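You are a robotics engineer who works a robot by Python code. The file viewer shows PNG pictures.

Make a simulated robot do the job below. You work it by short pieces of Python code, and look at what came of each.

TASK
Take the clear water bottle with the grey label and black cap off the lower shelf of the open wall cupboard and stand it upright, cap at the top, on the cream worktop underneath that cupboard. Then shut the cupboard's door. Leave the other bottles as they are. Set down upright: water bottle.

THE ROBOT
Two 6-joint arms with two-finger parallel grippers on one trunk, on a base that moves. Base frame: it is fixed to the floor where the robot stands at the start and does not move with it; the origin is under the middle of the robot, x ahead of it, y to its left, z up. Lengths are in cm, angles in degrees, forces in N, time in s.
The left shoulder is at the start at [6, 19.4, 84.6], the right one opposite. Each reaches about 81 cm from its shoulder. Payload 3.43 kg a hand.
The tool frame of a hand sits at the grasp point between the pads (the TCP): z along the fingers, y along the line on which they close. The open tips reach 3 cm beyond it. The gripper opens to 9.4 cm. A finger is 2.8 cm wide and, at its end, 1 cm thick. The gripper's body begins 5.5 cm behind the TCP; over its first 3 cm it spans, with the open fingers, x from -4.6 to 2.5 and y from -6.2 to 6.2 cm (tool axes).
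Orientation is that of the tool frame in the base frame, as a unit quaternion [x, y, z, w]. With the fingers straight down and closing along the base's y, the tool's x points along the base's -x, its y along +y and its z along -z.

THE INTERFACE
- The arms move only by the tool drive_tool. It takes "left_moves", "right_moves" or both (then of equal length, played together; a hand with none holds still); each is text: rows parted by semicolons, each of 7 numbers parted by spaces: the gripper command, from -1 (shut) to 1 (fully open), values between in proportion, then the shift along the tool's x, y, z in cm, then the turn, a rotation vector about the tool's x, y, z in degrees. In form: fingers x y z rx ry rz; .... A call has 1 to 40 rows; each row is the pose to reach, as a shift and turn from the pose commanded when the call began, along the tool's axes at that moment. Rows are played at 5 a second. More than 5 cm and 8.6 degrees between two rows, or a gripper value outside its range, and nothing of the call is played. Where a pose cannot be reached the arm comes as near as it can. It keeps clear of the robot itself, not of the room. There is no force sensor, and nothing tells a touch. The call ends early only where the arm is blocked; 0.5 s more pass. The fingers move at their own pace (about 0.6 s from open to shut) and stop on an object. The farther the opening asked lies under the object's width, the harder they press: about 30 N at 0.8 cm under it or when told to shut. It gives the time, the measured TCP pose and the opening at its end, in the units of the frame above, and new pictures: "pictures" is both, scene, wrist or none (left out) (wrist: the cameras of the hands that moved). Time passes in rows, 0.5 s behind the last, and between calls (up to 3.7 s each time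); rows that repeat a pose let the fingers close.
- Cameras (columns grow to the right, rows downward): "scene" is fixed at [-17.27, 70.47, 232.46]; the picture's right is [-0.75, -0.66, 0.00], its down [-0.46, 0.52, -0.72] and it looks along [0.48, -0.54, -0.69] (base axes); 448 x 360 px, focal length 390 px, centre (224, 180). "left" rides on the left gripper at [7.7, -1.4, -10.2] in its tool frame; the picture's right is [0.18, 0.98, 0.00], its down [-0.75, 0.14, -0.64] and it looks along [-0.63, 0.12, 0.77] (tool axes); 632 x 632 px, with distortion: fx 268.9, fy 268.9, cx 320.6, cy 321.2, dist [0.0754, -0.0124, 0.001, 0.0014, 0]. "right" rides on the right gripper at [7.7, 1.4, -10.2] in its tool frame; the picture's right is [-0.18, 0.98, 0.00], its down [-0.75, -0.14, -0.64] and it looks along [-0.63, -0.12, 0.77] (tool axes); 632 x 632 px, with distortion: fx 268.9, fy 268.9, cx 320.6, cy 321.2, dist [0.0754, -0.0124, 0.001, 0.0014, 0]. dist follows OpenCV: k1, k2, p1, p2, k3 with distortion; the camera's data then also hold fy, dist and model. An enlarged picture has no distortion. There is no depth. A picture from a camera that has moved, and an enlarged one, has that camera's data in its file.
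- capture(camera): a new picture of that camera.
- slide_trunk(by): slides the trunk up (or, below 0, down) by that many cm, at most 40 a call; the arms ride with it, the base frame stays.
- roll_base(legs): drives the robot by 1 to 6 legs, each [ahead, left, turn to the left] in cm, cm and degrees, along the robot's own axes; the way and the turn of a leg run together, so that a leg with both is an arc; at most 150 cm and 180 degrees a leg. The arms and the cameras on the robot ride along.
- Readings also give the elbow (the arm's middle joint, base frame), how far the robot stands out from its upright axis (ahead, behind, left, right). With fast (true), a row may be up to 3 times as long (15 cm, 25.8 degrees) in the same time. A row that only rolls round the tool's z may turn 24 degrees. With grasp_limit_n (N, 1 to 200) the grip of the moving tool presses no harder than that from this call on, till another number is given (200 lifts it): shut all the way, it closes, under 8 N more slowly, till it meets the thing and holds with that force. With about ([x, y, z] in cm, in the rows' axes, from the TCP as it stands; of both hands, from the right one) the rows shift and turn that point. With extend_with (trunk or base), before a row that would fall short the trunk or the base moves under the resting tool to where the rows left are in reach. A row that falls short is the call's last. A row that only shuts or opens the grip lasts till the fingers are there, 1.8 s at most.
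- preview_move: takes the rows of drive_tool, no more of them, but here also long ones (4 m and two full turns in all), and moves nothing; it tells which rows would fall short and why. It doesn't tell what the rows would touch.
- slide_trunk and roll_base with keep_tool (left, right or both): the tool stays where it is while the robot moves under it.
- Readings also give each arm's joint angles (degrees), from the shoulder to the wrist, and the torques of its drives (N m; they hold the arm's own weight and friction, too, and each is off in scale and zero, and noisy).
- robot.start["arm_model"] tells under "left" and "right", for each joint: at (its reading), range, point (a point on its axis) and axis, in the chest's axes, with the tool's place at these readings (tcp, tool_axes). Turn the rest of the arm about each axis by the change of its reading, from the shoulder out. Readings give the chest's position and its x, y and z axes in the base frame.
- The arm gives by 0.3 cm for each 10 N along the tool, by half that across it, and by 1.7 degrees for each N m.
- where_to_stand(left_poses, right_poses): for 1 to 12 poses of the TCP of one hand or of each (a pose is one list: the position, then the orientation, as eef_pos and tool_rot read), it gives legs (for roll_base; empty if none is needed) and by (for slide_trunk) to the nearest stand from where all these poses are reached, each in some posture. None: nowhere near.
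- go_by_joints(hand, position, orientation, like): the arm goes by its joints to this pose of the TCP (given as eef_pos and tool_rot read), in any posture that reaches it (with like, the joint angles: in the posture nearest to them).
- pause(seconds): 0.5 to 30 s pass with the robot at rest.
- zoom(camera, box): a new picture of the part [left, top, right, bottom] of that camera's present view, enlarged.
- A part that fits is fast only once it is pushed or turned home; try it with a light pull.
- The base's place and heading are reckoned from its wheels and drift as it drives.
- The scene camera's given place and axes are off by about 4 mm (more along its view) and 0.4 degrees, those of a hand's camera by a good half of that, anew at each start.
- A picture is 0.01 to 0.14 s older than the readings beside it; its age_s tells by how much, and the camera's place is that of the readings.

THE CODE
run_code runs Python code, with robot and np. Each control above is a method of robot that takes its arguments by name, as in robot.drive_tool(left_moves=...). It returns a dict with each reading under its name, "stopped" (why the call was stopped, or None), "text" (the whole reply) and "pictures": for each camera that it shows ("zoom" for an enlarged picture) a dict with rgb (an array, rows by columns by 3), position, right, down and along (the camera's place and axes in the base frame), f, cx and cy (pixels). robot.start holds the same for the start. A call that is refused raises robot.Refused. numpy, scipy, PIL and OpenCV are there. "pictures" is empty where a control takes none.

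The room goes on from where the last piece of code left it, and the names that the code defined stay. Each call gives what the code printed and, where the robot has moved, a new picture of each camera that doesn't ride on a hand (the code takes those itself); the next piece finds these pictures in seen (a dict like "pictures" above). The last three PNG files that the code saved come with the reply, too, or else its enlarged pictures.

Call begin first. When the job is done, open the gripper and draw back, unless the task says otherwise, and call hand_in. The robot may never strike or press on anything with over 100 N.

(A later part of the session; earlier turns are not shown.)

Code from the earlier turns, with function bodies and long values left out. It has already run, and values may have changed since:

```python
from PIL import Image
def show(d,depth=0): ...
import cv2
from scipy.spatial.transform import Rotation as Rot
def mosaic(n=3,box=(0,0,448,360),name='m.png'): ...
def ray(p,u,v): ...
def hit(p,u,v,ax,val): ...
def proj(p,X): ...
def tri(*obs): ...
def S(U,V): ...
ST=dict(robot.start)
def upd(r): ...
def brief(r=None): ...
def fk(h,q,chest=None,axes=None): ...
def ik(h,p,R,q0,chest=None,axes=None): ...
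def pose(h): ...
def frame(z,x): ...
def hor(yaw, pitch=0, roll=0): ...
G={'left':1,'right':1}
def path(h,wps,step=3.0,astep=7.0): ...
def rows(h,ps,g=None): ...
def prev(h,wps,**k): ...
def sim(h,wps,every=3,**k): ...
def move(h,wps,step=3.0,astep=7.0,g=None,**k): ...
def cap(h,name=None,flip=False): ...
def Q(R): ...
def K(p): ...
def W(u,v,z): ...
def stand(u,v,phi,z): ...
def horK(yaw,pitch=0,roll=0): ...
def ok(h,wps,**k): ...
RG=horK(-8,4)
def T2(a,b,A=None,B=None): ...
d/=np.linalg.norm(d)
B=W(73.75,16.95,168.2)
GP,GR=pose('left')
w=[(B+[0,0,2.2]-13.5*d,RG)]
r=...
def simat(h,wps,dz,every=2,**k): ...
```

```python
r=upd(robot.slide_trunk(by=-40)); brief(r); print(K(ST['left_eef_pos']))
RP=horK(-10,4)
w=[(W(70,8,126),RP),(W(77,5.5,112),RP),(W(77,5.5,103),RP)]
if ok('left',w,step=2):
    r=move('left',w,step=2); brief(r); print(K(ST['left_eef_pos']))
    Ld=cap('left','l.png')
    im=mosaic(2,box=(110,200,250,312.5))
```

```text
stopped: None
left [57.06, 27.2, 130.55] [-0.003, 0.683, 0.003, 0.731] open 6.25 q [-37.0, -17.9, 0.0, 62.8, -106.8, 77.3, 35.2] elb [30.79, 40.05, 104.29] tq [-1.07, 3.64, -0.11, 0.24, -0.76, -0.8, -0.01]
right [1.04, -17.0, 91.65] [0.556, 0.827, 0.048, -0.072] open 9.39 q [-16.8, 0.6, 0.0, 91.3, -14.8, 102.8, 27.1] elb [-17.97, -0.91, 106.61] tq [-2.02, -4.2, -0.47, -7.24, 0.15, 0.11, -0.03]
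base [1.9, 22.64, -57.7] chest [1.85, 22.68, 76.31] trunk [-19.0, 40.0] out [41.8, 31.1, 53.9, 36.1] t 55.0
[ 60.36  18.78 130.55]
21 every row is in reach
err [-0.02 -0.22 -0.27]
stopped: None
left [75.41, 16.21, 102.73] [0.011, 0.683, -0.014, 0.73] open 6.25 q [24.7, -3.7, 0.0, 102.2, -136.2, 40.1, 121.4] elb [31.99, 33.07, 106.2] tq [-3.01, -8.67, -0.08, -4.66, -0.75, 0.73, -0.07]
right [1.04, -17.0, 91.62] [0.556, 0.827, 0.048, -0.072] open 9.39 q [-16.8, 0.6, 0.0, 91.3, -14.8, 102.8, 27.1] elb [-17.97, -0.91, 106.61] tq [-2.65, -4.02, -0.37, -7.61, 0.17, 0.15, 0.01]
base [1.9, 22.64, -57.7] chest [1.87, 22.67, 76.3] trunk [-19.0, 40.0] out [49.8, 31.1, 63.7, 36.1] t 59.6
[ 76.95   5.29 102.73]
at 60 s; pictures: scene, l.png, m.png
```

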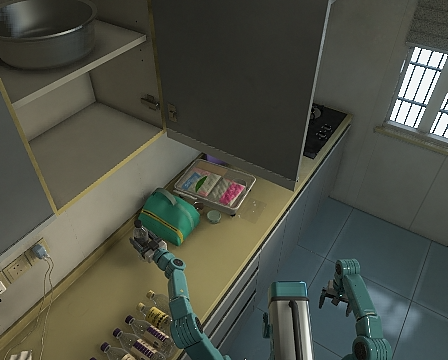

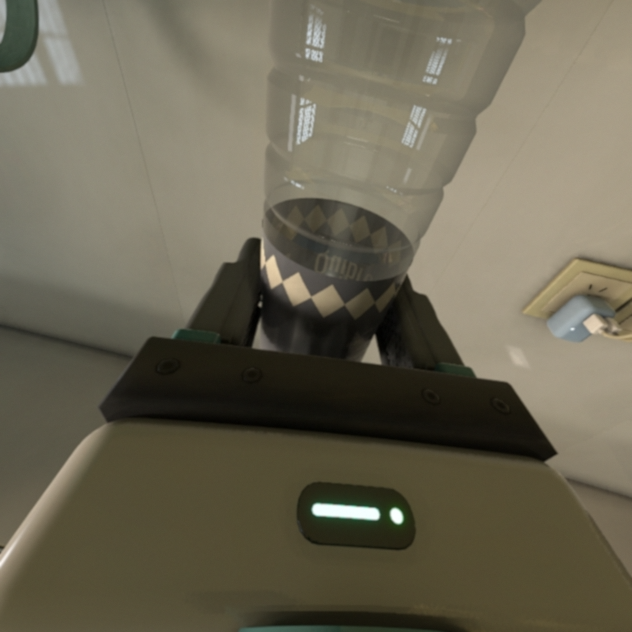

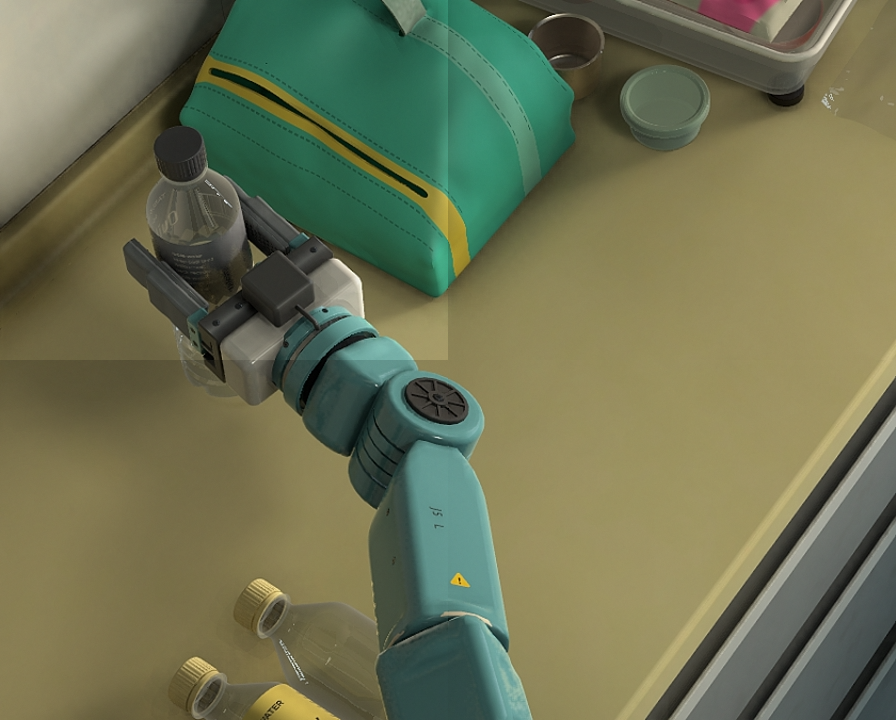

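```python
w=[(W(14,-24,97),horK(-40,-55)),(W(34,-16,96),horK(27,-14))]
sim('right',w)
if ok('right',w):
    r=move('right',w); brief(r); print(K(ST['right_eef_pos']))
    R2=cap('right','r.png')
```

```text
0 [  2.84 -17.53  92.22] q [-20.   1.   0.  90. -16. 100.  25.] elb [-18.  -1. 107.] wr [  3. -19. 113.] err 0.00
3 [  8.26 -19.11  94.01] q [-25.   1.   0.  89. -18.  88.  18.] elb [-17.  -1. 107.] wr [  5. -17. 114.] err 0.00
6 [ 13.67 -20.7   95.8 ] q [-28.   2.   0.  89. -19.  73.  10.] elb [-17.  -1. 107.] wr [  6. -16. 114.] err 0.00
9 [ 18.83 -20.86  96.92] q [-29.   3.   0.  91. -14.  58.  -4.] elb [-16.  -1. 107.] wr [  7. -16. 113.] err 0.00
12 [ 23.5  -18.17  96.67] q [-26.   4.   0.  94.   8.  48. -28.] elb [-16.  -2. 107.] wr [  8. -17. 110.] err 0.00
15 [ 28.16 -15.47  96.42] q [-24.  10.   0.  95.  34.  46. -59.] elb [-13.  -4. 106.] wr [ 11. -19. 107.] err 0.00
18 [ 32.83 -12.78  96.17] q [-23.  20.   0.  90.  54.  54. -85.] elb [ -9.  -6. 105.] wr [ 15. -21. 103.] err 0.00
20 [ 35.93 -10.99  96.  ] q [-24.  28.   0.  83.  62.  62. -97.] elb [ -5.  -8. 104.] wr [ 20. -22. 101.] err 0.00
21 every row is in reach
err [-0.1  -0.09 -0.09]
stopped: None
left [75.44, 16.26, 102.87] [0.012, 0.682, -0.015, 0.731] open 6.25 q [24.7, -3.8, 0.0, 102.1, -136.0, 40.0, 121.2] elb [31.73, 33.33, 106.24] tq [-3.04, -8.49, -0.08, -4.27, -0.83, 0.83, -0.02]
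right [35.83, -11.08, 95.91] [-0.238, 0.751, 0.188, 0.587] open 9.39 q [-23.5, 28.0, 0.0, 83.3, 61.8, 62.4, -96.7] elb [-4.26, -8.24, 103.79] tq [-4.16, -9.3, -0.39, -8.29, 1.29, 0.05, -0.01]
base [1.9, 22.64, -57.7] chest [1.86, 22.67, 76.3] trunk [-19.0, 40.0] out [53.2, 31.1, 63.7, 35.4] t 64.4
[ 33.88 -16.08  95.91]
at 64 s; pictures: scene, r.png
```

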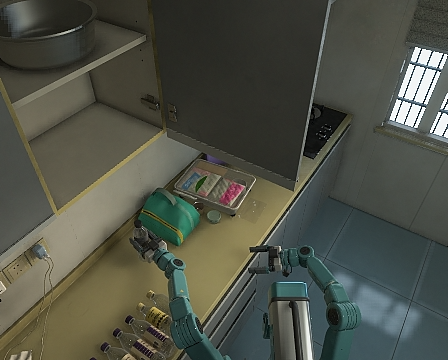

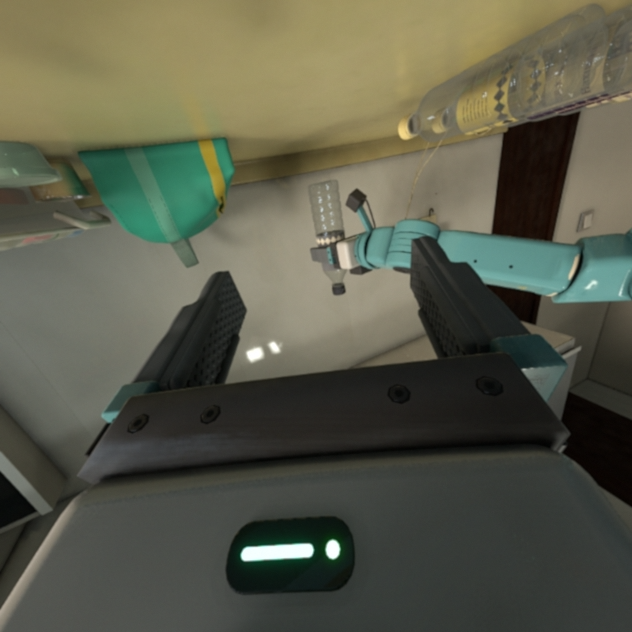

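```python
Za=robot.zoom(camera='right',box=[260,110,460,310])['pictures']['zoom']; Image.fromarray(Za['rgb']).save('za.png')
Zb=robot.zoom(camera='right',box=[60,60,260,260])['pictures']['zoom']; Image.fromarray(Zb['rgb']).save('zb.png')
print(K(R2['position']))
print('bag front-left corner',K(hit(R2,227,138,2,81)),K(hit(R2,227,138,2,82)))
```

```text
[ 22.81 -20.2   91.01]
bag front-left corner [ 78.8  -10.06  81.  ] [ 73.21 -11.07  82.  ]
at 64 s; pictures: za.png, zb.png
```

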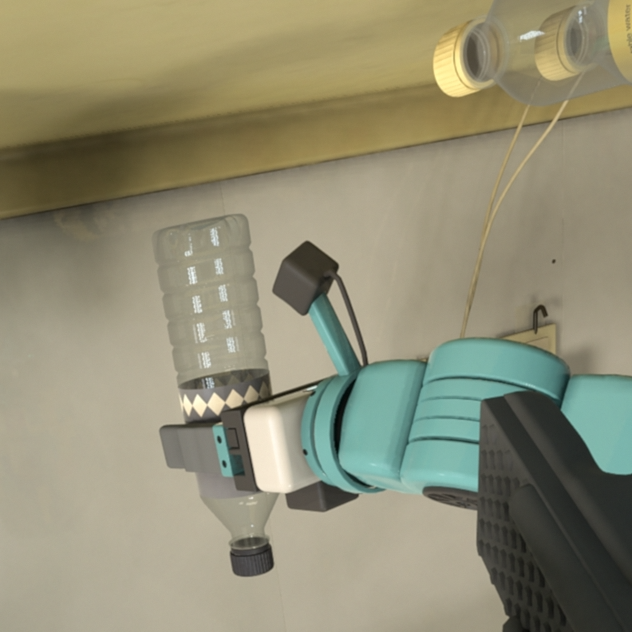

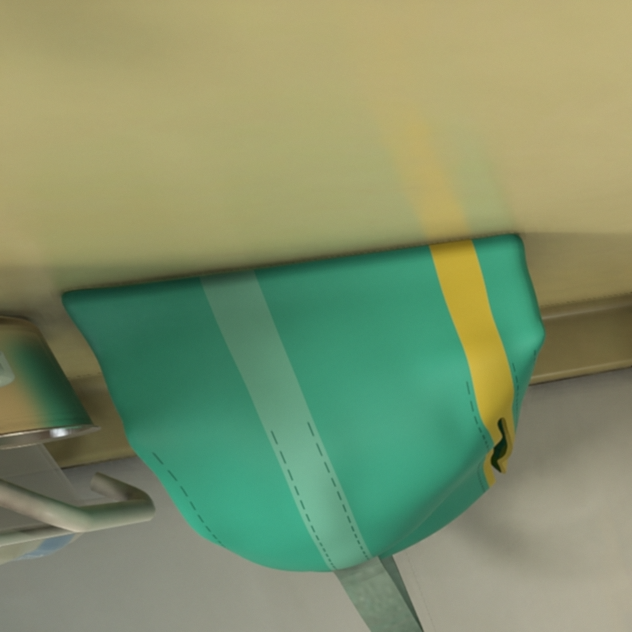

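```python
def hitK(p,u,v,ax,val):
    o,dd=ray(p,u,v); o=K(o); dd=K(dd); return o+dd*(val-o[ax])/dd[ax]
print('bag edge',hitK(Zb,450,239,0,72.8),hitK(Zb,230,268,0,72.8))
print('bag yellow foot',K(tri((Zb,452,240),S(727,970))[0]),tri((Zb,452,240),S(727,970))[1])
p,R=pose('left'); kp=K(p); print('tcp',kp)
print('bottle bottom',hitK(Za,199,222,0,77),'cap',hitK(Za,251,556,0,77),'cap top',hitK(Za,254,573,0,77),'cam low',hitK(Za,307,240,0,67.5))
print('edges low',hitK(Za,155,245,0,77),hitK(Za,249,230,0,77))
print('tilt of grip vs grasp',np.degrees(Rot.from_matrix(R@GR.T).as_rotvec()))
print('yellow cap',hitK(Za,460,58,0,66.1))
```

```text
bag edge [ 72.8  -14.34  81.84] [ 72.8  -23.42  81.87]
bag yellow foot [ 73.7  -13.44  81.21] [0.87, 0.87]
tcp [ 76.99   5.33 102.87]
bottle bottom [77.    5.16 89.95] cap [ 77.     5.   111.96] cap top [ 77.     5.02 113.3 ] cam low [67.5   6.89 92.01]
edges low [77.    1.99 90.72] [77.    8.52 90.95]
tilt of grip vs grasp [-0.08 -0.09 -2.44]
yellow cap [66.1  16.48 84.96]
at 64 s; pictures: none, as the robot has not moved
```

```python
w=[(W(77,5.5,96.1),RP)]
if ok('left',w,step=1):
    r=move('left',w,step=1); brief(r); print(K(ST['left_eef_pos']))
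Zc=robot.zoom(camera='right',box=[275,115,375,215])['pictures']['zoom']; Image.fromarray(Zc['rgb']).save('za.png')
```

```text
7 every row is in reach
err [-0.04 -0.07  0.1 ]
stopped: None
left [75.39, 16.36, 96.2] [0.009, 0.683, -0.012, 0.73] open 6.25 q [28.6, -0.4, 0.0, 111.4, -147.7, 48.1, 136.3] elb [33.47, 31.81, 105.68] tq [-3.17, -8.85, -0.1, -4.01, -0.84, 1.13, 0.02]
right [35.8, -11.07, 95.9] [-0.238, 0.751, 0.188, 0.587] open 9.39 q [-23.5, 27.9, 0.0, 83.4, 61.8, 62.3, -96.7] elb [-4.59, -7.96, 103.83] tq [-4.66, -8.99, -0.52, -8.6, 1.21, 0.12, -0.01]
base [1.9, 22.64, -57.7] chest [1.85, 22.68, 76.3] trunk [-19.0, 40.0] out [53.2, 31.1, 63.7, 35.4] t 66.4
[76.95  5.44 96.2 ]
at 66 s; pictures: scene, za.png
```

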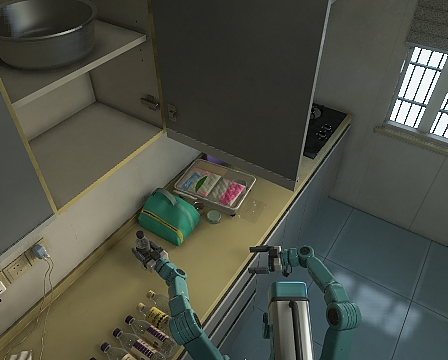

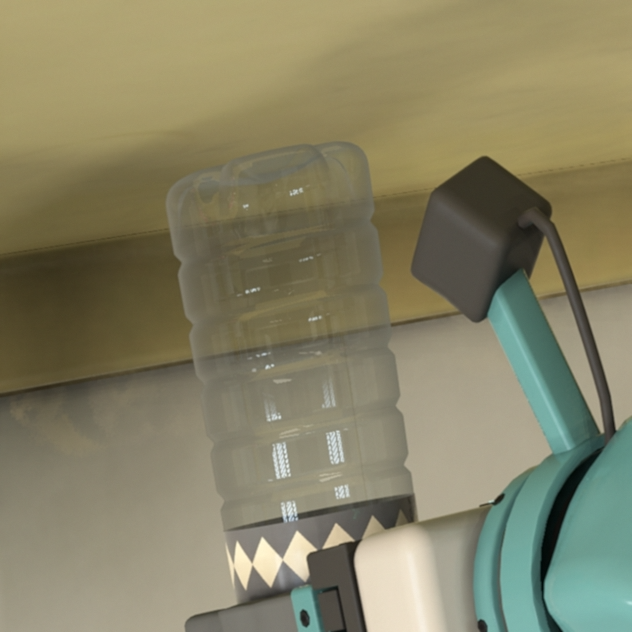

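```python
def rel(h,dv,g=None,n=1,**k):
    p,R=pose(h); return move(h,[(p+np.array(dv,float),R)],step=max(np.linalg.norm(dv)/n,1e-3)+1e-6,g=g,**k)
def gray(Z): return cv2.cvtColor(Z['rgb'],cv2.COLOR_RGB2GRAY).astype(np.float32)
def track(A,Bm,box,m=60):
    x0,y0,x1,y1=box; t=gray(A)[y0:y1,x0:x1]; X0,Y0=max(0,x0-m),max(0,y0-m); s=gray(Bm)[Y0:y1+m,X0:x1+m]
    c=cv2.matchTemplate(s,t,cv2.TM_CCOEFF_NORMED); _,mx,_,loc=cv2.minMaxLoc(c); return (loc[0]+X0-x0,loc[1]+Y0-y0,round(mx,2))
for i in range(3):
    rel('left',[0,0,-0.33])
    Zn=robot.zoom(camera='right',box=[275,115,375,215])['pictures']['zoom']
    print(K(ST['left_eef_pos']),'label',track(Zc,Zn,(225,510,305,595)),'cam',track(Zc,Zn,(420,165,550,310)),ST['left_joint torques'])
Image.fromarray(Zn['rgb']).save('za.png')
```

```text
err [-0.14  0.04 -0.01]
[76.82  5.5  95.86] label (-2, -11, 0.98) cam (-2, -15, 0.98) [-3.0, -9.13, -0.06, -3.88, -0.83, 1.14, -0.01]
err [0.16 0.09 0.04]
[76.99  5.57 95.57] label (-3, -23, 0.97) cam (-3, -31, 0.96) [-3.59, -9.09, -0.12, -3.83, -0.76, 1.18, 0.03]
err [0.06 0.13 0.01]
[77.07  5.69 95.25] label (-6, -35, 0.98) cam (-5, -48, 0.95) [-3.0, -9.22, -0.06, -3.88, -0.81, 1.17, 0.02]
at 68 s; pictures: scene, za.png
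```

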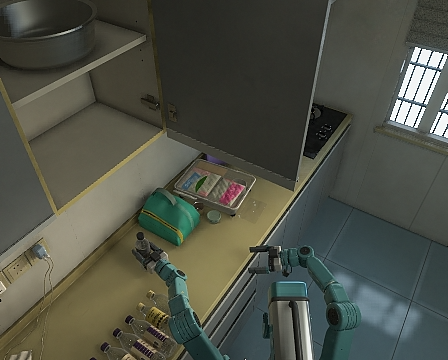

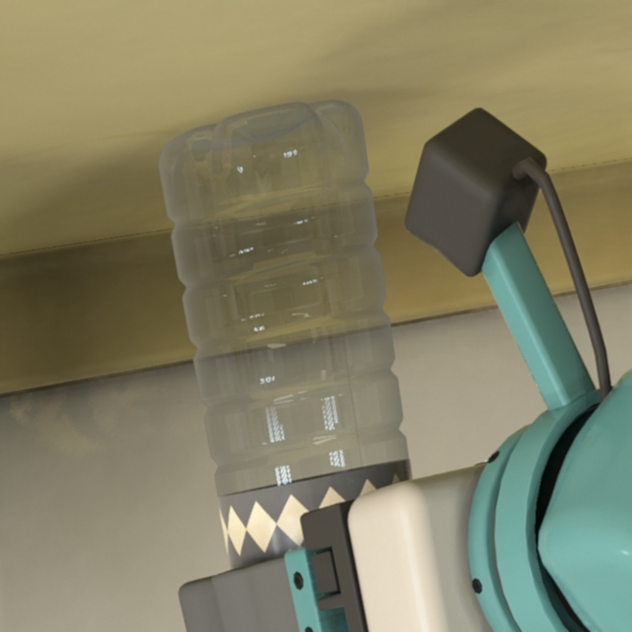

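```python
Zp=Zn
for i in range(3):
    z0=ST['left_eef_pos'][2]
    rel('left',[0,0,-0.25])
    Zn=robot.zoom(camera='right',box=[275,115,375,215])['pictures']['zoom']
    t1=track(Zp,Zn,(215,465,300,555));t2=track(Zp,Zn,(410,110,550,260))
    print(K(ST['left_eef_pos']),'label',t1,'cam',t2,ST['left_joint torques'])
    Zp=Zn
    if abs(t1[1])<5 or ST['left_joint torques'][1]>-8: break
Image.fromarray(Zn['rgb']).save('za.png')
```

```text
err [-0.16 -0.06  0.08]
[76.9   5.65 95.08] label (-1, -7, 0.99) cam (-2, -10, 1.0) [-3.04, -8.8, -0.1, -3.27, -0.39, 0.69, -0.07]
err [-0.05  0.02  0.25]
[76.86  5.68 95.08] label (0, -1, 0.99) cam (0, -2, 1.0) [-1.78, -6.02, -0.17, -1.13, -0.13, 0.29, -0.01]
at 69 s; pictures: scene, za.png
```

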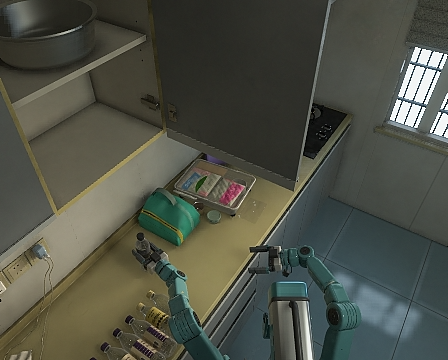

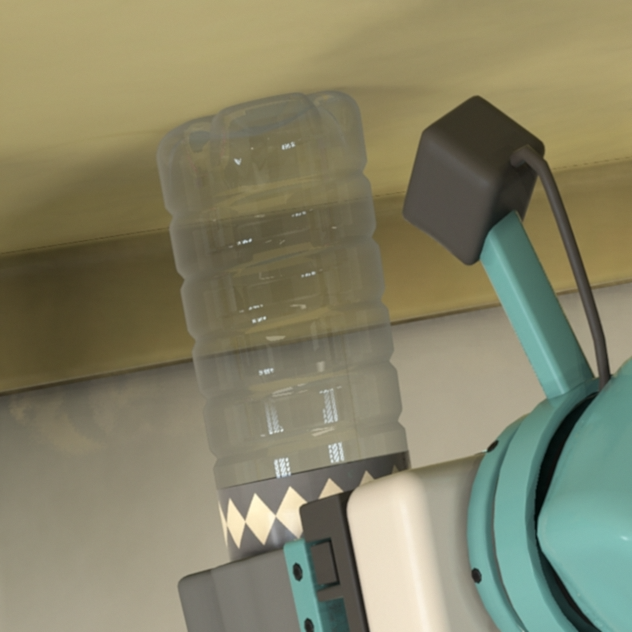

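```python
r=upd(robot.drive_tool(left_moves='0.3 -0.1 0 0 0 0 0; 0.45 -0.15 0 0 0 0 0; 0.6 -0.15 0 0 0 0 0; 0.8 -0.15 0 0 0 0 0; 1 -0.15 0 0 0 0 0; 1 -0.15 0 0 0 0 0')); G['left']=1; brief(r)
Zn=robot.zoom(camera='right',box=[260,100,420,260])['pictures']['zoom'];Image.fromarray(Zn['rgb']).save('za.png')
Le=cap('left','l.png')
```

```text
stopped: None
left [75.36, 16.53, 94.87] [0.009, 0.681, -0.013, 0.732] open 9.39 q [29.4, 0.6, 0.0, 113.1, -150.0, 50.1, 139.2] elb [34.04, 32.05, 105.43] tq [-3.08, -9.53, -0.06, -3.91, -0.76, 1.08, -0.03]
right [35.85, -11.01, 96.0] [-0.238, 0.75, 0.188, 0.587] open 9.39 q [-23.5, 27.9, 0.0, 83.4, 61.8, 62.3, -96.7] elb [-4.59, -7.96, 103.83] tq [-4.61, -8.93, -0.31, -8.66, 1.21, 0.13, 0.0]
base [1.9, 22.64, -57.7] chest [1.85, 22.68, 76.3] trunk [-19.0, 40.0] out [53.2, 31.1, 64.6, 35.4] t 70.8
at 71 s; pictures: scene, za.png, l.png
```

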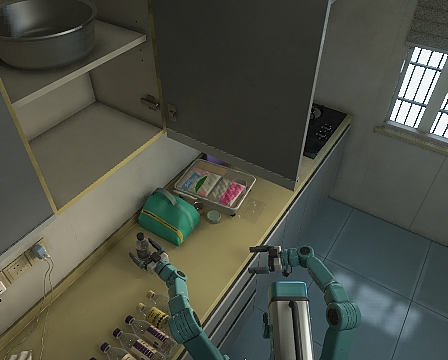

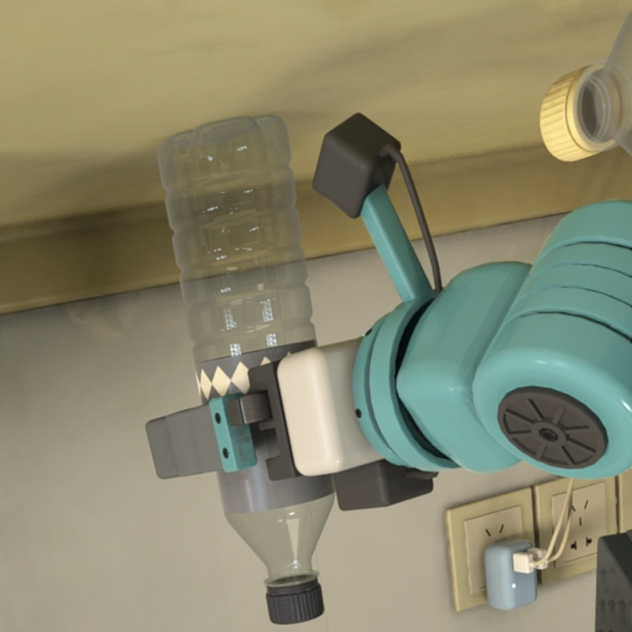

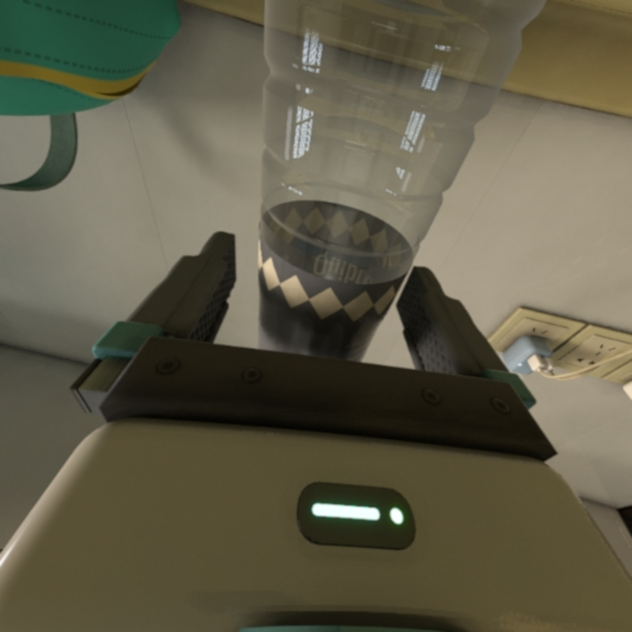

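```python
p,R=pose('left'); dd=np.array([R[0,2],R[1,2],0]); dd/=np.linalg.norm(dd)
w=[(p-2*dd+[0,0,1.0],RP),(p-9*dd+[0,0,5],RP),(p-14*dd+[0,0,18],RP)]
sim('left',w)
if ok('left',w,step=1.5):
    r=move('left',w,step=1.5); brief(r); print(K(ST['left_eef_pos']))
    Lf=cap('left','l.png')
    Zn=robot.zoom(camera='right',box=[260,100,420,260])['pictures']['zoom'];Image.fromarray(Zn['rgb']).save('za.png')
```

```text
0 [73.36 16.59 95.87] q [  27.   -3.    0.  116. -148.   50.  137.] elb [ 32.  33. 106.] wr [53. 17. 94.] err 0.00
3 [66.36 16.81 99.87] q [  17.  -15.    0.  124. -136.   53.  123.] elb [ 27.  37. 107.] wr [46. 17. 98.] err 0.00
6 [ 63.37  16.9  107.67] q [   4.  -21.    0.  115. -119.   54.  100.] elb [ 26.  40. 106.] wr [ 43.  18. 106.] err 0.00
8 [ 61.37  16.96 112.87] q [  -5.  -22.    0.  107. -111.   59.   85.] elb [ 27.  41. 105.] wr [ 41.  18. 111.] err 0.00
18 every row is in reach
err [-0.02 -0.09 -0.06]
stopped: None
left [61.35, 16.87, 112.81] [0.01, 0.684, -0.01, 0.73] open 9.39 q [-5.5, -21.5, 0.0, 106.6, -110.6, 59.5, 84.7] elb [26.79, 40.92, 105.19] tq [-1.26, -0.55, -0.12, -3.83, -1.29, -0.06, 0.03]
right [35.85, -11.01, 96.0] [-0.238, 0.75, 0.188, 0.587] open 9.39 q [-23.5, 27.9, 0.0, 83.4, 61.8, 62.3, -96.7] elb [-4.59, -7.96, 103.83] tq [-4.51, -8.87, -0.42, -8.66, 1.19, 0.13, 0.02]
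base [1.9, 22.64, -57.7] chest [1.85, 22.68, 76.3] trunk [-19.0, 40.0] out [53.2, 31.1, 53.0, 35.4] t 74.8
[ 63.13   7.95 112.81]
at 75 s; pictures: scene, l.png, za.png
```

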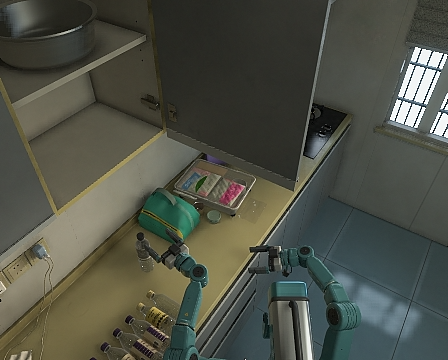

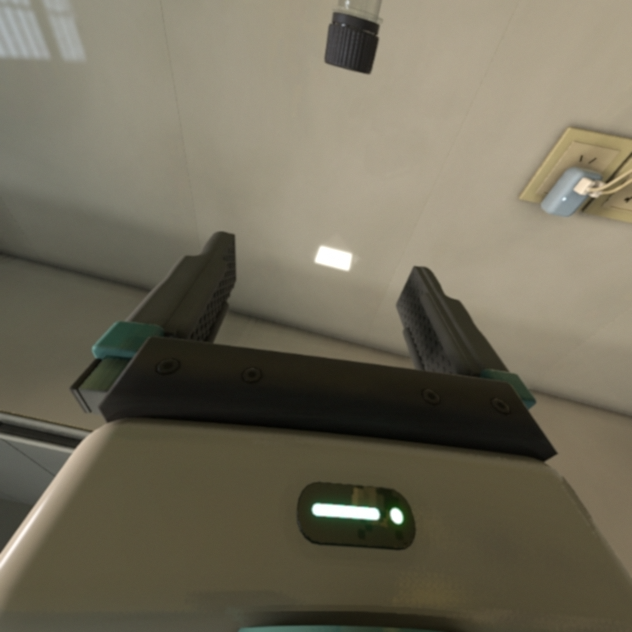

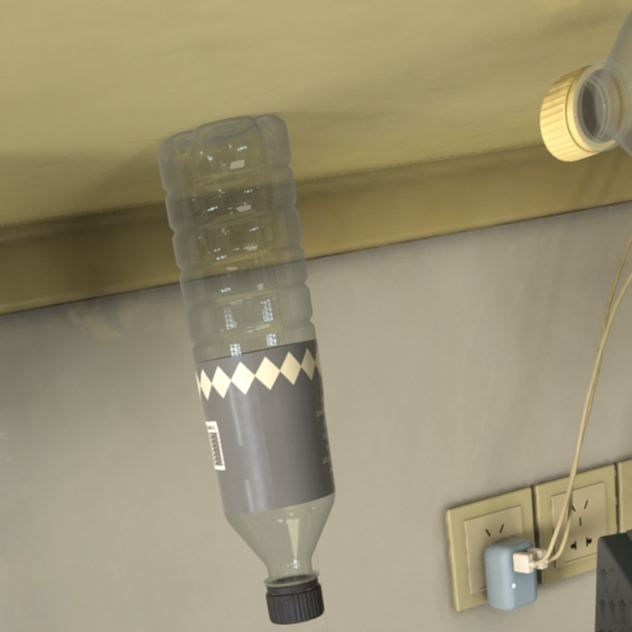

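```python
w=[(W(29,-24,112),horK(25,50))]
sim('right',w)
if ok('right',w):
    r=move('right',w); brief(r); print(K(ST['right_eef_pos']))
    R3=cap('right','r.png')
```

```text
0 [ 35.48 -11.87  97.6 ] q [ -22.   28.    0.   84.   69.   64. -101.] elb [ -5.  -8. 104.] wr [ 19. -24. 100.] err 0.00
3 [ 34.36 -14.45 102.4 ] q [ -18.   29.    0.   84.   88.   72. -111.] elb [ -5. -10. 103.] wr [ 18. -26.  98.] err 0.00
6 [ 33.24 -17.04 107.2 ] q [ -17.   32.    0.   82.  106.   81. -117.] elb [ -4. -11. 102.] wr [ 19. -27.  97.] err 0.00
9 [ 32.13 -19.62 112.  ] q [ -19.   36.    0.   78.  124.   87. -119.] elb [ -2. -11. 101.] wr [ 21. -27.  96.] err 0.00
10 every row is in reach
err [ 0.06  0.05 -0.1 ]
stopped: None
left [61.35, 16.83, 112.81] [0.01, 0.683, -0.01, 0.73] open 9.39 q [-5.6, -21.4, 0.0, 106.7, -110.8, 59.5, 84.8] elb [26.79, 40.92, 105.19] tq [-1.59, -1.05, -0.07, -3.6, -1.21, 0.0, -0.01]
right [32.19, -19.57, 111.9] [-0.099, 0.329, 0.266, 0.901] open 9.39 q [-18.7, 35.9, 0.0, 77.8, 124.3, 87.5, -119.3] elb [-2.0, -10.94, 100.88] tq [-5.53, -10.17, -0.47, -7.82, 0.92, 0.36, -0.04]
base [1.9, 22.64, -57.7] chest [1.85, 22.68, 76.3] trunk [-19.0, 40.0] out [58.2, 31.1, 53.0, 35.4] t 77.2
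[ 29.07 -23.96 111.9 ]
at 77 s; pictures: scene, r.png
```

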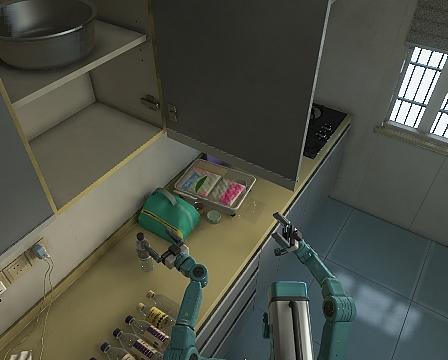

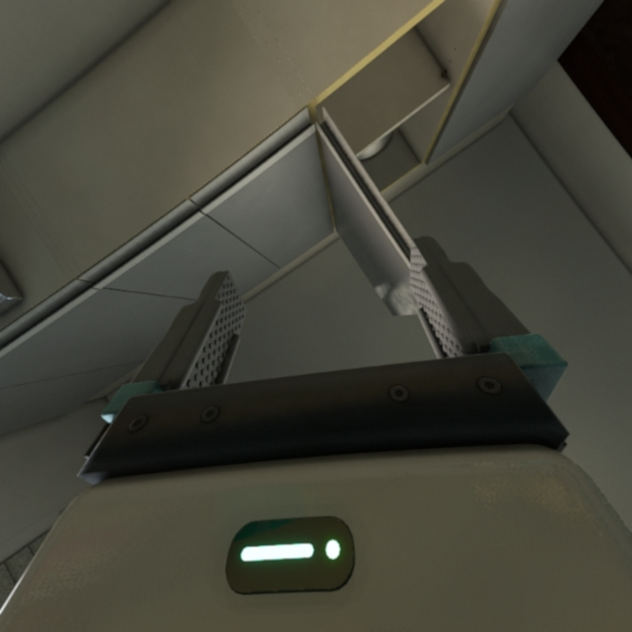

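```python
Z1=robot.zoom(camera='right',box=[260,80,440,260])['pictures']['zoom'];Image.fromarray(Z1['rgb']).save('za.png')
w=[(W(26,-24,118),horK(70,68))]
sim('right',w)
if ok('right',w):
    r=move('right',w); brief(r); print(K(ST['right_eef_pos']))
    R4=cap('right','r.png')
```

```text
0 [ 31.76 -19.64 112.77] q [ -19.   38.    0.   74.  125.   90. -112.] elb [ -1. -11. 100.] wr [ 22. -27.  97.] err 0.00
3 [ 30.46 -19.84 115.39] q [-20.  44.   0.  62. 131.  97. -92.] elb [  2. -12.  99.] wr [ 25. -28.  98.] err 0.00
6 [ 29.16 -20.05 118.  ] q [-23.  49.   0.  52. 141. 100. -72.] elb [  4. -11.  97.] wr [ 28. -28.  99.] err 0.00
7 every row is in reach
err [-0.01 -0.01  0.08]
stopped: None
left [61.36, 16.83, 112.81] [0.01, 0.683, -0.01, 0.73] open 9.39 q [-5.6, -21.4, 0.0, 106.7, -110.8, 59.6, 84.8] elb [26.79, 40.92, 105.19] tq [-1.61, -1.26, -0.1, -3.52, -1.2, -0.03, -0.02]
right [29.15, -20.06, 118.08] [-0.122, 0.148, 0.619, 0.761] open 9.39 q [-23.0, 49.1, 0.0, 51.4, 140.8, 100.1, -71.3] elb [4.32, -11.51, 97.04] tq [-5.6, -11.74, -0.5, -7.97, 0.64, -0.15, 0.0]
base [1.9, 22.64, -57.7] chest [1.86, 22.68, 76.3] trunk [-19.0, 40.0] out [61.9, 31.1, 53.0, 35.4] t 79.1
[ 25.99 -24.01 118.08]
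at 79 s; pictures: scene, za.png, r.png
```

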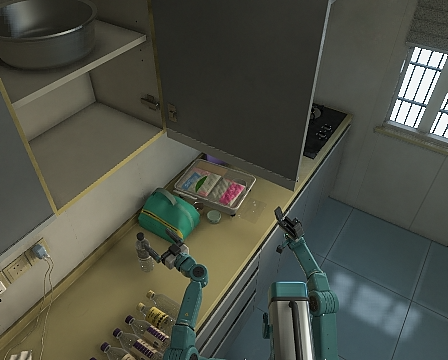

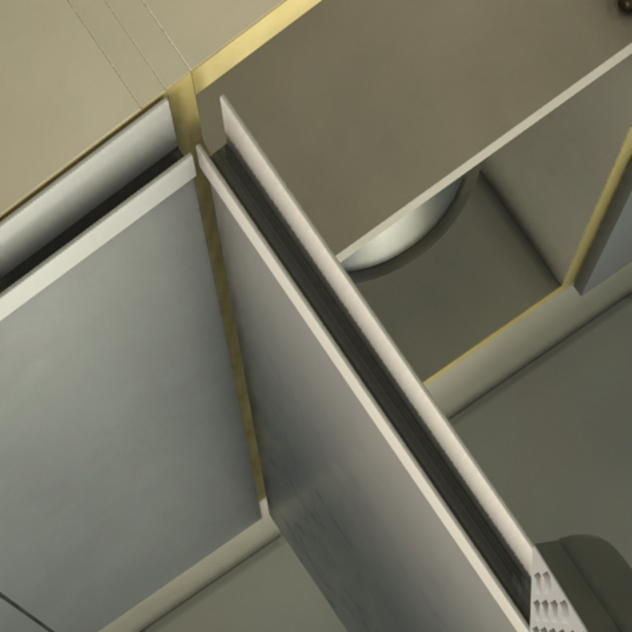

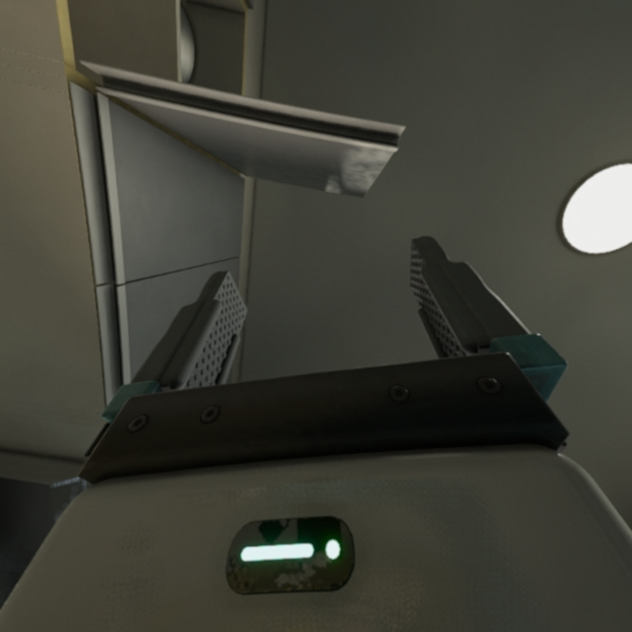

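```python
Z2=robot.zoom(camera='right',box=[40,20,160,140])['pictures']['zoom'];Image.fromarray(Z2['rgb']).save('za.png')
Z3=robot.zoom(camera='right',box=[320,90,440,210])['pictures']['zoom'];Image.fromarray(Z3['rgb']).save('zb.png')
for n,o in dict(free_in=[(R4,405,127),S(1176,765)],hinge_in=[(R4,80,62),S(668,548)],hinge_in2=[(Z1,222,96),S(668,548)],free_out=[(R4,398,148),S(1193,722)]).items():
    X,e=tri(*o); print(n,K(X),e)
```

```text
free_in [ 19.85  -5.79 151.6 ] [0.19, 0.19]
hinge_in [ 66.3   -5.04 152.97] [0.73, 0.73]
hinge_in2 [ 66.18  -4.92 153.07] [0.71, 0.71]
free_out [ 19.71  -7.45 154.66] [0.2, 0.2]
at 79 s; pictures: za.png, zb.png
```

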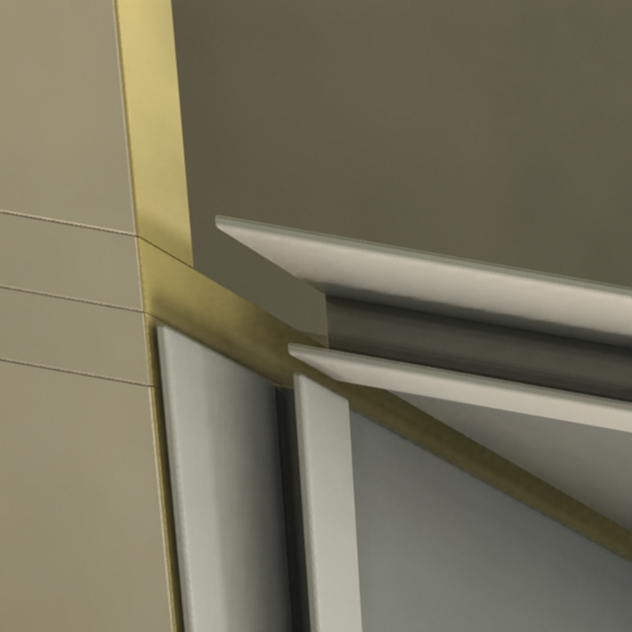

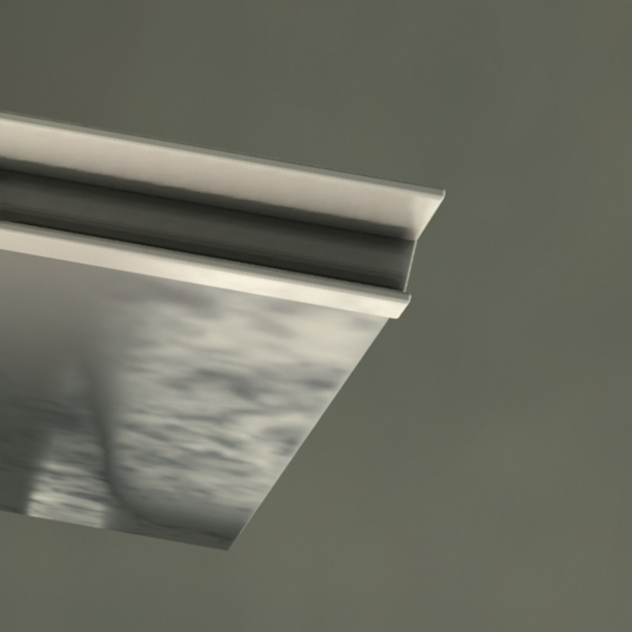

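```python
print('inner edge',K(hit(Z3,444,191,2,152.6)),K(hit(Z2,217,218,2,152.6)))
print('lip',K(hit(Z3,410,298,2,155.2)),K(hit(Z2,290,348,2,155.2)),'neighbour lip',K(hit(Z2,296,376,2,155.2)),K(hit(Z2,310,630,2,155.2)))
print('tri hinge lip',K(tri((Z2,290,348),(Z1,198,146))[0]),'tri inner',K(tri((Z2,217,218),(Z1,222,96))[0]))
w=[(W(24,-24,108),horK(10,10)),(W(10,-26,98),horK(-50,-60))]
if ok('right',w):
    r=move('right',w); brief(r)
H=np.array([66.3,-7.5]); 
def doorpose(th,r=34,gap=0,tipz=159.5,tilt=25,sgn=1):
    t=np.radians(th); e=W(-np.sin(t),np.cos(t),0); n=W(np.cos(t),np.sin(t),0); tl=np.radians(tilt)
    z=np.array([0,0,np.cos(tl)])+n*np.sin(tl); R=frame(z,sgn*e)
    yv=n*np.cos(tl)-np.array([0,0,np.sin(tl)])
    tip=W(H[0],H[1],tipz)+r*e-gap*n
    return tip-1.0*yv-3*z,R
c=np.array(ST['chest position']); 
for zs in(105,):
  for sgn in(1,-1):
    for q0 in([-20,30,0,50,0,-80,0],[-20,30,0,50,-150,80,0],[-20,30,0,50,150,80,0]):
        print('zs',zs,'sgn',sgn,q0); q=q0
        for th,gap in[(90,4),(90,0),(75,0),(60,0),(45,0),(30,0),(15,0),(0,0),(0,5)]:
            p,R=doorpose(th,gap=gap,sgn=sgn); q,e=ik('left',p,R,q,[c[0],c[1],zs]); P,_=fk('left',q,[c[0],c[1],zs])
            print('  ',th,q.round(0),'elb',K(P[3]).round(0),'%.2f'%e)
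```

```text
inner edge [ 19.5   -5.37 152.6 ] [ 65.43  -5.67 152.6 ]
lip [ 19.4   -7.29 155.2 ] [ 65.76  -7.59 155.2 ] neighbour lip [ 65.63  -8.24 155.2 ] [ 65.69 -14.65 155.2 ]
tri hinge lip [ 65.    -7.86 154.27] tri inner [ 65.27  -5.77 152.43]
25 every row is in reach
err [ 0.02 -0.05 -0.08]
stopped: None
left [61.36, 16.83, 112.8] [0.01, 0.683, -0.01, 0.73] open 9.39 q [-5.6, -21.4, 0.0, 106.7, -110.8, 59.5, 84.8] elb [26.79, 40.92, 105.19] tq [-1.65, -1.13, -0.07, -3.52, -1.19, 0.01, -0.03]
right [13.63, -24.36, 97.92] [0.345, 0.903, -0.092, 0.239] open 9.39 q [-26.3, 4.3, 0.0, 82.5, -22.4, 72.3, 8.1] elb [-15.59, -1.63, 106.8] tq [-3.03, -4.29, -0.47, -8.44, -0.03, -0.48, 0.03]
base [1.9, 22.64, -57.7] chest [1.86, 22.68, 76.3] trunk [-19.0, 40.0] out [50.2, 31.1, 53.0, 35.4] t 85.1
zs 105 sgn 1 [-20, 30, 0, 50, 0, -80, 0]
   90 [ -27.   41.    0.   45.  -18. -102.   90.] elb [ 31.   4. 129.] 0.00
   90 [ -28.   30.    0.   62.  -19. -109.   87.] elb [ 33.   9. 132.] 0.00
   75 [ -31.   12.    0.   88.  -14. -115.   97.] elb [ 34.  19. 135.] 0.00
   60 [ -32.   -4.    0.  105.   -8. -113.  112.] elb [ 35.  28. 135.] 0.00
   45 [ -28.  -20.    0.  115.   -1. -104.  133.] elb [ 35.  37. 133.] 0.00
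   30 [ -9. -32.   0. 117.   4. -88. 165.] elb [ 30.  42. 131.] 0.00
   15 [ -6. -37.   0. 110.  18. -69. 172.] elb [ 29.  44. 130.] 5.49
   0 [  2. -33.   0.  94.  37. -49. 172.] elb [ 28.  42. 132.] 11.41
   0 [ -9. -41.   0. 104.  29. -55. 172.] elb [ 29.  46. 129.] 8.81
zs 105 sgn 1 [-20, 30, 0, 50, -150, 80, 0]
   90 [ -40.   36.    0.   58. -164.  105.  -96.] elb [ 27.   8. 132.] 12.93
   90 [ -42.   27.    0.   71. -164.  111.  -95.] elb [ 29.  12. 134.] 12.89
   75 [ -45.   11.    0.   91. -164.  115.  -84.] elb [ 32.  20. 136.] 10.77
   60 [ -47.   -4.    0.  106. -164.  114.  -73.] elb [ 35.  28. 135.] 8.78
   45 [ -43.  -21.    0.  114. -164.  103.  -59.] elb [ 37.  36. 132.] 6.79
   30 [ -26.  -34.    0.  116. -164.   86.  -32.] elb [ 34.  43. 130.] 4.48
   15 [  10.  -34.    0.  109. -164.   70.   13.] elb [ 26.  41. 132.] 3.92
   0 [  33.  -24.    0.   96. -164.   61.   47.] elb [ 27.  34. 136.] 6.02
   0 [  23.  -33.    0.  105. -164.   60.   37.] elb [ 24.  39. 134.] 5.45
zs 105 sgn 1 [-20, 30, 0, 50, 150, 80, 0]
   90 [-27.  41.   0.  45. 162. 102. -90.] elb [ 31.   4. 129.] 0.00
   90 [-28.  30.   0.  62. 161. 109. -93.] elb [ 33.   9. 132.] 0.00
   75 [-30.  12.   0.  88. 164. 115. -83.] elb [ 34.  19. 135.] 0.68
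   60 [-27.  -4.   0. 105. 164. 114. -66.] elb [ 35.  28. 135.] 3.09
   45 [-14. -21.   0. 114. 164. 104. -38.] elb [ 34.  37. 134.] 5.97
   30 [ 25. -37.   0. 117. 164.  79.  23.] elb [ 22.  39. 133.] 7.40
   15 [ 58. -36.   0. 109. 164.  67.  72.] elb [ 19.  31. 136.] 4.98
   0 [ 64. -21.   0.  95. 164.  67.  92.] elb [ 27.  29. 137.] 2.54
   0 [ 64. -30.   0. 104. 164.  67.  92.] elb [ 22.  29. 137.] 2.54
zs 105 sgn -1 [-20, 30, 0, 50, 0, -80, 0]
   90 [ -27.   41.    0.   45.  -18. -102.  -90.] elb [ 31.   4. 129.] 0.00
   90 [ -28.   30.    0.   62.  -19. -109.  -93.] elb [ 33.   9. 132.] 0.00
   75 [ -31.   12.    0.   88.  -14. -115.  -83.] elb [ 34.  19. 135.] 0.00
   60 [ -32.   -4.    0.  105.   -8. -113.  -68.] elb [ 35.  28. 135.] 0.00
   45 [ -28.  -20.    0.  115.   -1. -104.  -47.] elb [ 35.  37. 133.] 0.00
   30 [ -9. -32.   0. 117.   4. -88. -15.] elb [ 30.  42. 131.] 0.00
   15 [ 31. -33.   0. 110.   2. -72.  38.] elb [ 23.  37. 134.] 0.00
   0 [ 55. -21.   0.  97.  -7. -68.  79.] elb [ 27.  31. 136.] 0.00
   0 [ 52. -30.   0. 105.  -6. -67.  76.] elb [ 23.  32. 136.] 0.00
zs 105 sgn -1 [-20, 30, 0, 50, -150, 80, 0]
   90 [ -40.   36.    0.   58. -164.  105.   84.] elb [ 27.   8. 132.] 12.93
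   90 [ -42.   27.    0.   71. -164.  111.   85.] elb [ 29.  12. 134.] 12.88
   75 [ -45.   11.    0.   91. -164.  115.   96.] elb [ 32.  20. 136.] 10.77
   60 [ -47.   -4.    0.  106. -164.  114.  107.] elb [ 35.  28. 135.] 8.78
   45 [ -43.  -21.    0.  114. -164.  103.  121.] elb [ 37.  36. 132.] 6.79
   30 [ -26.  -33.    0.  116. -164.   86.  148.] elb [ 34.  43. 130.] 4.48
   15 [  -6.  -37.    0.  110. -162.   69.  172.] elb [ 29.  44. 130.] 5.49
   0 [   2.  -33.    0.   94. -143.   49.  172.] elb [ 28.  42. 132.] 11.42
   0 [  -9.  -41.    0.  104. -151.   55.  172.] elb [ 29.  46. 129.] 8.81
zs 105 sgn -1 [-20, 30, 0, 50, 150, 80, 0]
   90 [-27.  41.   0.  45. 162. 102.  90.] elb [ 31.   4. 129.] 0.00
   90 [-28.  30.   0.  62. 161. 109.  87.] elb [ 33.   9. 132.] 0.00
   75 [-30.  12.   0.  88. 164. 115.  97.] elb [ 34.  19. 135.] 0.68
   60 [-27.  -4.   0. 105. 164. 114. 114.] elb [ 35.  28. 135.] 3.09
   45 [-14. -21.   0. 114. 164. 104. 142.] elb [ 34.  37. 134.] 5.97
   30 [  4. -32.   0. 116. 164.  87. 172.] elb [ 28.  41. 132.] 8.93
   15 [  3. -34.   0. 111. 164.  73. 172.] elb [ 27.  42. 132.] 16.79
   0 [-124.  -70.    0.   80.   87.   -7.  172.] elb [ 57.  21. 110.] 6.76
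   0 [-126.  -71.    0.   87.   84.   -8.  172.] elb [ 57.  20. 110.] 8.69
at 85 s; pictures: scene
```

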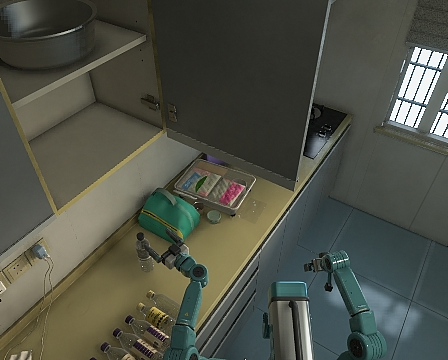

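```python
H=np.array([65.7,-7.7])
def DP(th,gap=0,tipz=159.5,r=32): return doorpose(th,r=r,gap=gap,tipz=tipz,tilt=20,sgn=-1)
zs=99; q=[-20,30,0,50,0,-80,-90]
for th,gap,tz in[(60,0,143),(90,0,143),(90,5,143),(90,5,159.5),(90,0,159.5),(80,0,159.5),(70,0,159.5),(60,0,159.5),(45,0,159.5),(30,0,159.5),(15,0,159.5),(0,0,159.5),(0,6,159.5)]:
    p,R=DP(th,gap,tz); q,e=ik('left',p,R,q,[c[0],c[1],zs]); P,_=fk('left',q,[c[0],c[1],zs])
    print('  ',th,gap,tz,K(p).round(1),q.round(0),'elb',K(P[3]).round(0),'%.2f'%e)
zs=86.3
pb,Rb=DP(45,-6,140)
qb,e=ik('left',pb,Rb,[-28,-20,0,115,0,-100,-47],[c[0],c[1],zs]); print(K(pb),qb.round(0),e)
qa=np.array(ST['left_joint angles'])
for s in np.linspace(0,1,11):
    P,T=fk('left',qa+(qb-qa)*s,[c[0],c[1],zs]); print('%.1f'%s,'tcp',K(P[-1]).round(0),'cam',K(P[-1]+T@[7.7,-1.4,-10.2]).round(0),'wr',K(P[5]).round(0))
```

```text
60 0 143 [ 37.    6.6 140.5] [ -21.  -13.    0.  129.   -9. -115.  -60.] elb [ 35.  33. 128.] 4.53
   90 0 143 [ 33.7  -9.7 140.5] [ -21.   22.    0.   90.  -22. -115.  -95.] elb [ 35.  13. 127.] 4.73
   90 5 143 [ 33.7 -14.7 140.5] [ -21.   37.    0.   70.  -21. -115.  -92.] elb [ 34.   6. 124.] 2.86
   90 5 159.5 [ 33.7 -14.7 157. ] [-28.  51.   0.  13. -19. -76. -84.] elb [ 30.   0. 119.] 0.40
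   90 0 159.5 [ 33.7  -9.7 157. ] [-28.  54.   0.   2. -20. -73. -81.] elb [ 29.  -1. 118.] 2.06
   80 0 159.5 [ 33.8  -4.1 157. ] [-30.  51.   0.   2. -17. -75. -74.] elb [ 29.   1. 120.] 5.06
   70 0 159.5 [ 35.    1.4 157. ] [-31.  47.   0.   2. -14. -75. -66.] elb [ 29.   2. 121.] 7.84
   60 0 159.5 [ 37.    6.6 157. ] [-30.  43.   0.   2. -11. -74. -57.] elb [ 30.   4. 123.] 10.27
   45 0 159.5 [ 41.7  13.5 157. ] [-25.  36.   0.   2.  -6. -69. -40.] elb [ 33.   7. 125.] 13.02
   30 0 159.5 [ 48.  19. 157.] [ -9.  29.   0.   2.  -1. -60. -14.] elb [ 38.  11. 125.] 14.26
   15 0 159.5 [ 55.5  22.7 157. ] [ 24.  25.   0.   2.  -4. -47.  36.] elb [ 46.  17. 122.] 13.15
   0 0 159.5 [ 63.7  24.3 157. ] [ 50.  26.   0.   2. -17. -39.  88.] elb [ 49.  23. 120.] 9.22
   0 6 159.5 [ 57.7  24.3 157. ] [ 47.  23.   0.   2. -20. -42.  88.] elb [ 48.  23. 121.] 12.61
[ 45.93  17.78 137.52] [ -7. -26.   0. 117.  -2. -98. -27.] 1.2991467570989471e-13
0.0 tcp [ 63.   8. 123.] cam [ 53.   8. 114.] wr [ 43.  11. 121.]
0.1 tcp [ 61.   2. 120.] cam [ 51.   6. 113.] wr [ 43.  12. 121.]
0.2 tcp [ 57.  -3. 119.] cam [ 49.   5. 112.] wr [ 43.  12. 121.]
0.3 tcp [ 53.  -6. 120.] cam [ 47.   3. 112.] wr [ 42.  12. 121.]
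0.4 tcp [ 48.  -8. 123.] cam [ 45.   1. 114.] wr [ 42.  12. 120.]
0.5 tcp [ 44.  -7. 127.] cam [ 43.  -0. 116.] wr [ 42.  12. 120.]
0.6 tcp [ 42.  -5. 131.] cam [ 43.  -1. 119.] wr [ 42.  12. 120.]
0.7 tcp [ 42.  -1. 135.] cam [ 43.  -0. 122.] wr [ 42.  12. 119.]
0.8 tcp [ 42.   5. 138.] cam [ 44.   2. 126.] wr [ 41.  13. 119.]
0.9 tcp [ 44.  11. 139.] cam [ 46.   5. 128.] wr [ 41.  13. 119.]
1.0 tcp [ 46.  18. 138.] cam [ 48.   9. 128.] wr [ 41.  13. 118.]
at 85 s; pictures: none, as the robot has not moved
```

```python
zs=102.3; q=[-25,35,0,50,-18,-95,-90]; good=True
for th,gap in[(90,4),(90,0),(80,0),(70,0),(60,0),(45,0),(30,0),(15,0),(0,0),(0,6)]:
    p,R=DP(th,gap); q,e=ik('left',p,R,q,[c[0],c[1],zs]); P,_=fk('left',q,[c[0],c[1],zs])
    print('  ',th,gap,K(p).round(1),q.round(0),'elb',K(P[3]).round(0),'%.2f'%e); good&=e<0.05
if good:
    r=upd(robot.slide_trunk(by=10))
    pb,Rb=DP(45,-3,143.5)
    qb,e=ik('left',pb,Rb,[-20,-20,0,110,0,-95,-40]); print(qb,e)
    r=upd(robot.go_by_joints(hand='left',position=[float(x) for x in pb],orientation=[float(x) for x in Q(Rb)],like=[float(x) for x in qb])); brief(r); print(K(ST['left_eef_pos']))
```

```text
90 4 [ 33.7 -13.7 157. ] [-26.  38.   0.  45. -18. -95. -89.] elb [ 32.   6. 127.] 0.00
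   90 0 [ 33.7  -9.7 157. ] [ -27.   28.    0.   62.  -18. -101.  -91.] elb [ 33.  11. 130.] 0.00
   80 0 [ 33.8  -4.1 157. ] [ -29.   16.    0.   79.  -16. -105.  -85.] elb [ 34.  17. 132.] 0.00
   70 0 [ 35.    1.4 157. ] [ -30.    5.    0.   92.  -13. -106.  -76.] elb [ 35.  23. 133.] 0.00
   60 0 [ 37.    6.6 157. ] [ -29.   -5.    0.  101.   -9. -104.  -65.] elb [ 35.  28. 133.] 0.00
   45 0 [ 41.7  13.5 157. ] [-24. -19.   0. 109.  -4. -96. -44.] elb [ 35.  36. 131.] 0.00
   30 0 [ 48.  19. 157.] [ -5. -29.   0. 110.  -0. -84. -11.] elb [ 31.  40. 130.] 0.00
   15 0 [ 55.5  22.7 157. ] [ 27. -28.   0. 104.  -2. -73.  36.] elb [ 26.  36. 132.] 0.00
   0 0 [ 63.7  24.3 157. ] [ 48. -17.   0.  90.  -8. -69.  73.] elb [ 30.  31. 133.] 0.00
   0 6 [ 57.7  24.3 157. ] [ 42. -28.   0. 101.  -7. -69.  67.] elb [ 24.  34. 133.] 0.00
[-18.15 -22.37   0.   109.24  -3.41 -93.17 -37.88] 2.002787142852674e-13
stopped: None
left [41.07, 21.69, 141.05] [-0.163, 0.056, -0.311, 0.935] open 9.39 q [-18.1, -22.3, 0.0, 109.0, -3.4, -92.8, -37.9] elb [28.06, 42.41, 114.26] tq [-1.32, 1.21, -0.1, -3.06, -0.43, 0.26, 0.03]
right [13.52, -24.36, 107.92] [0.345, 0.903, -0.092, 0.24] open 9.39 q [-26.5, 4.4, 0.0, 82.0, -22.4, 72.8, 8.0] elb [-15.6, -1.71, 116.5] tq [-2.86, -4.53, -0.62, -8.27, -0.02, -0.44, 0.0]
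base [1.9, 22.64, -57.7] chest [1.94, 22.56, 86.09] trunk [-29.0, 30.0] out [50.1, 31.1, 39.4, 35.4] t 90.5
[ 43.74  15.61 141.05]
at 91 s; pictures: scene
```

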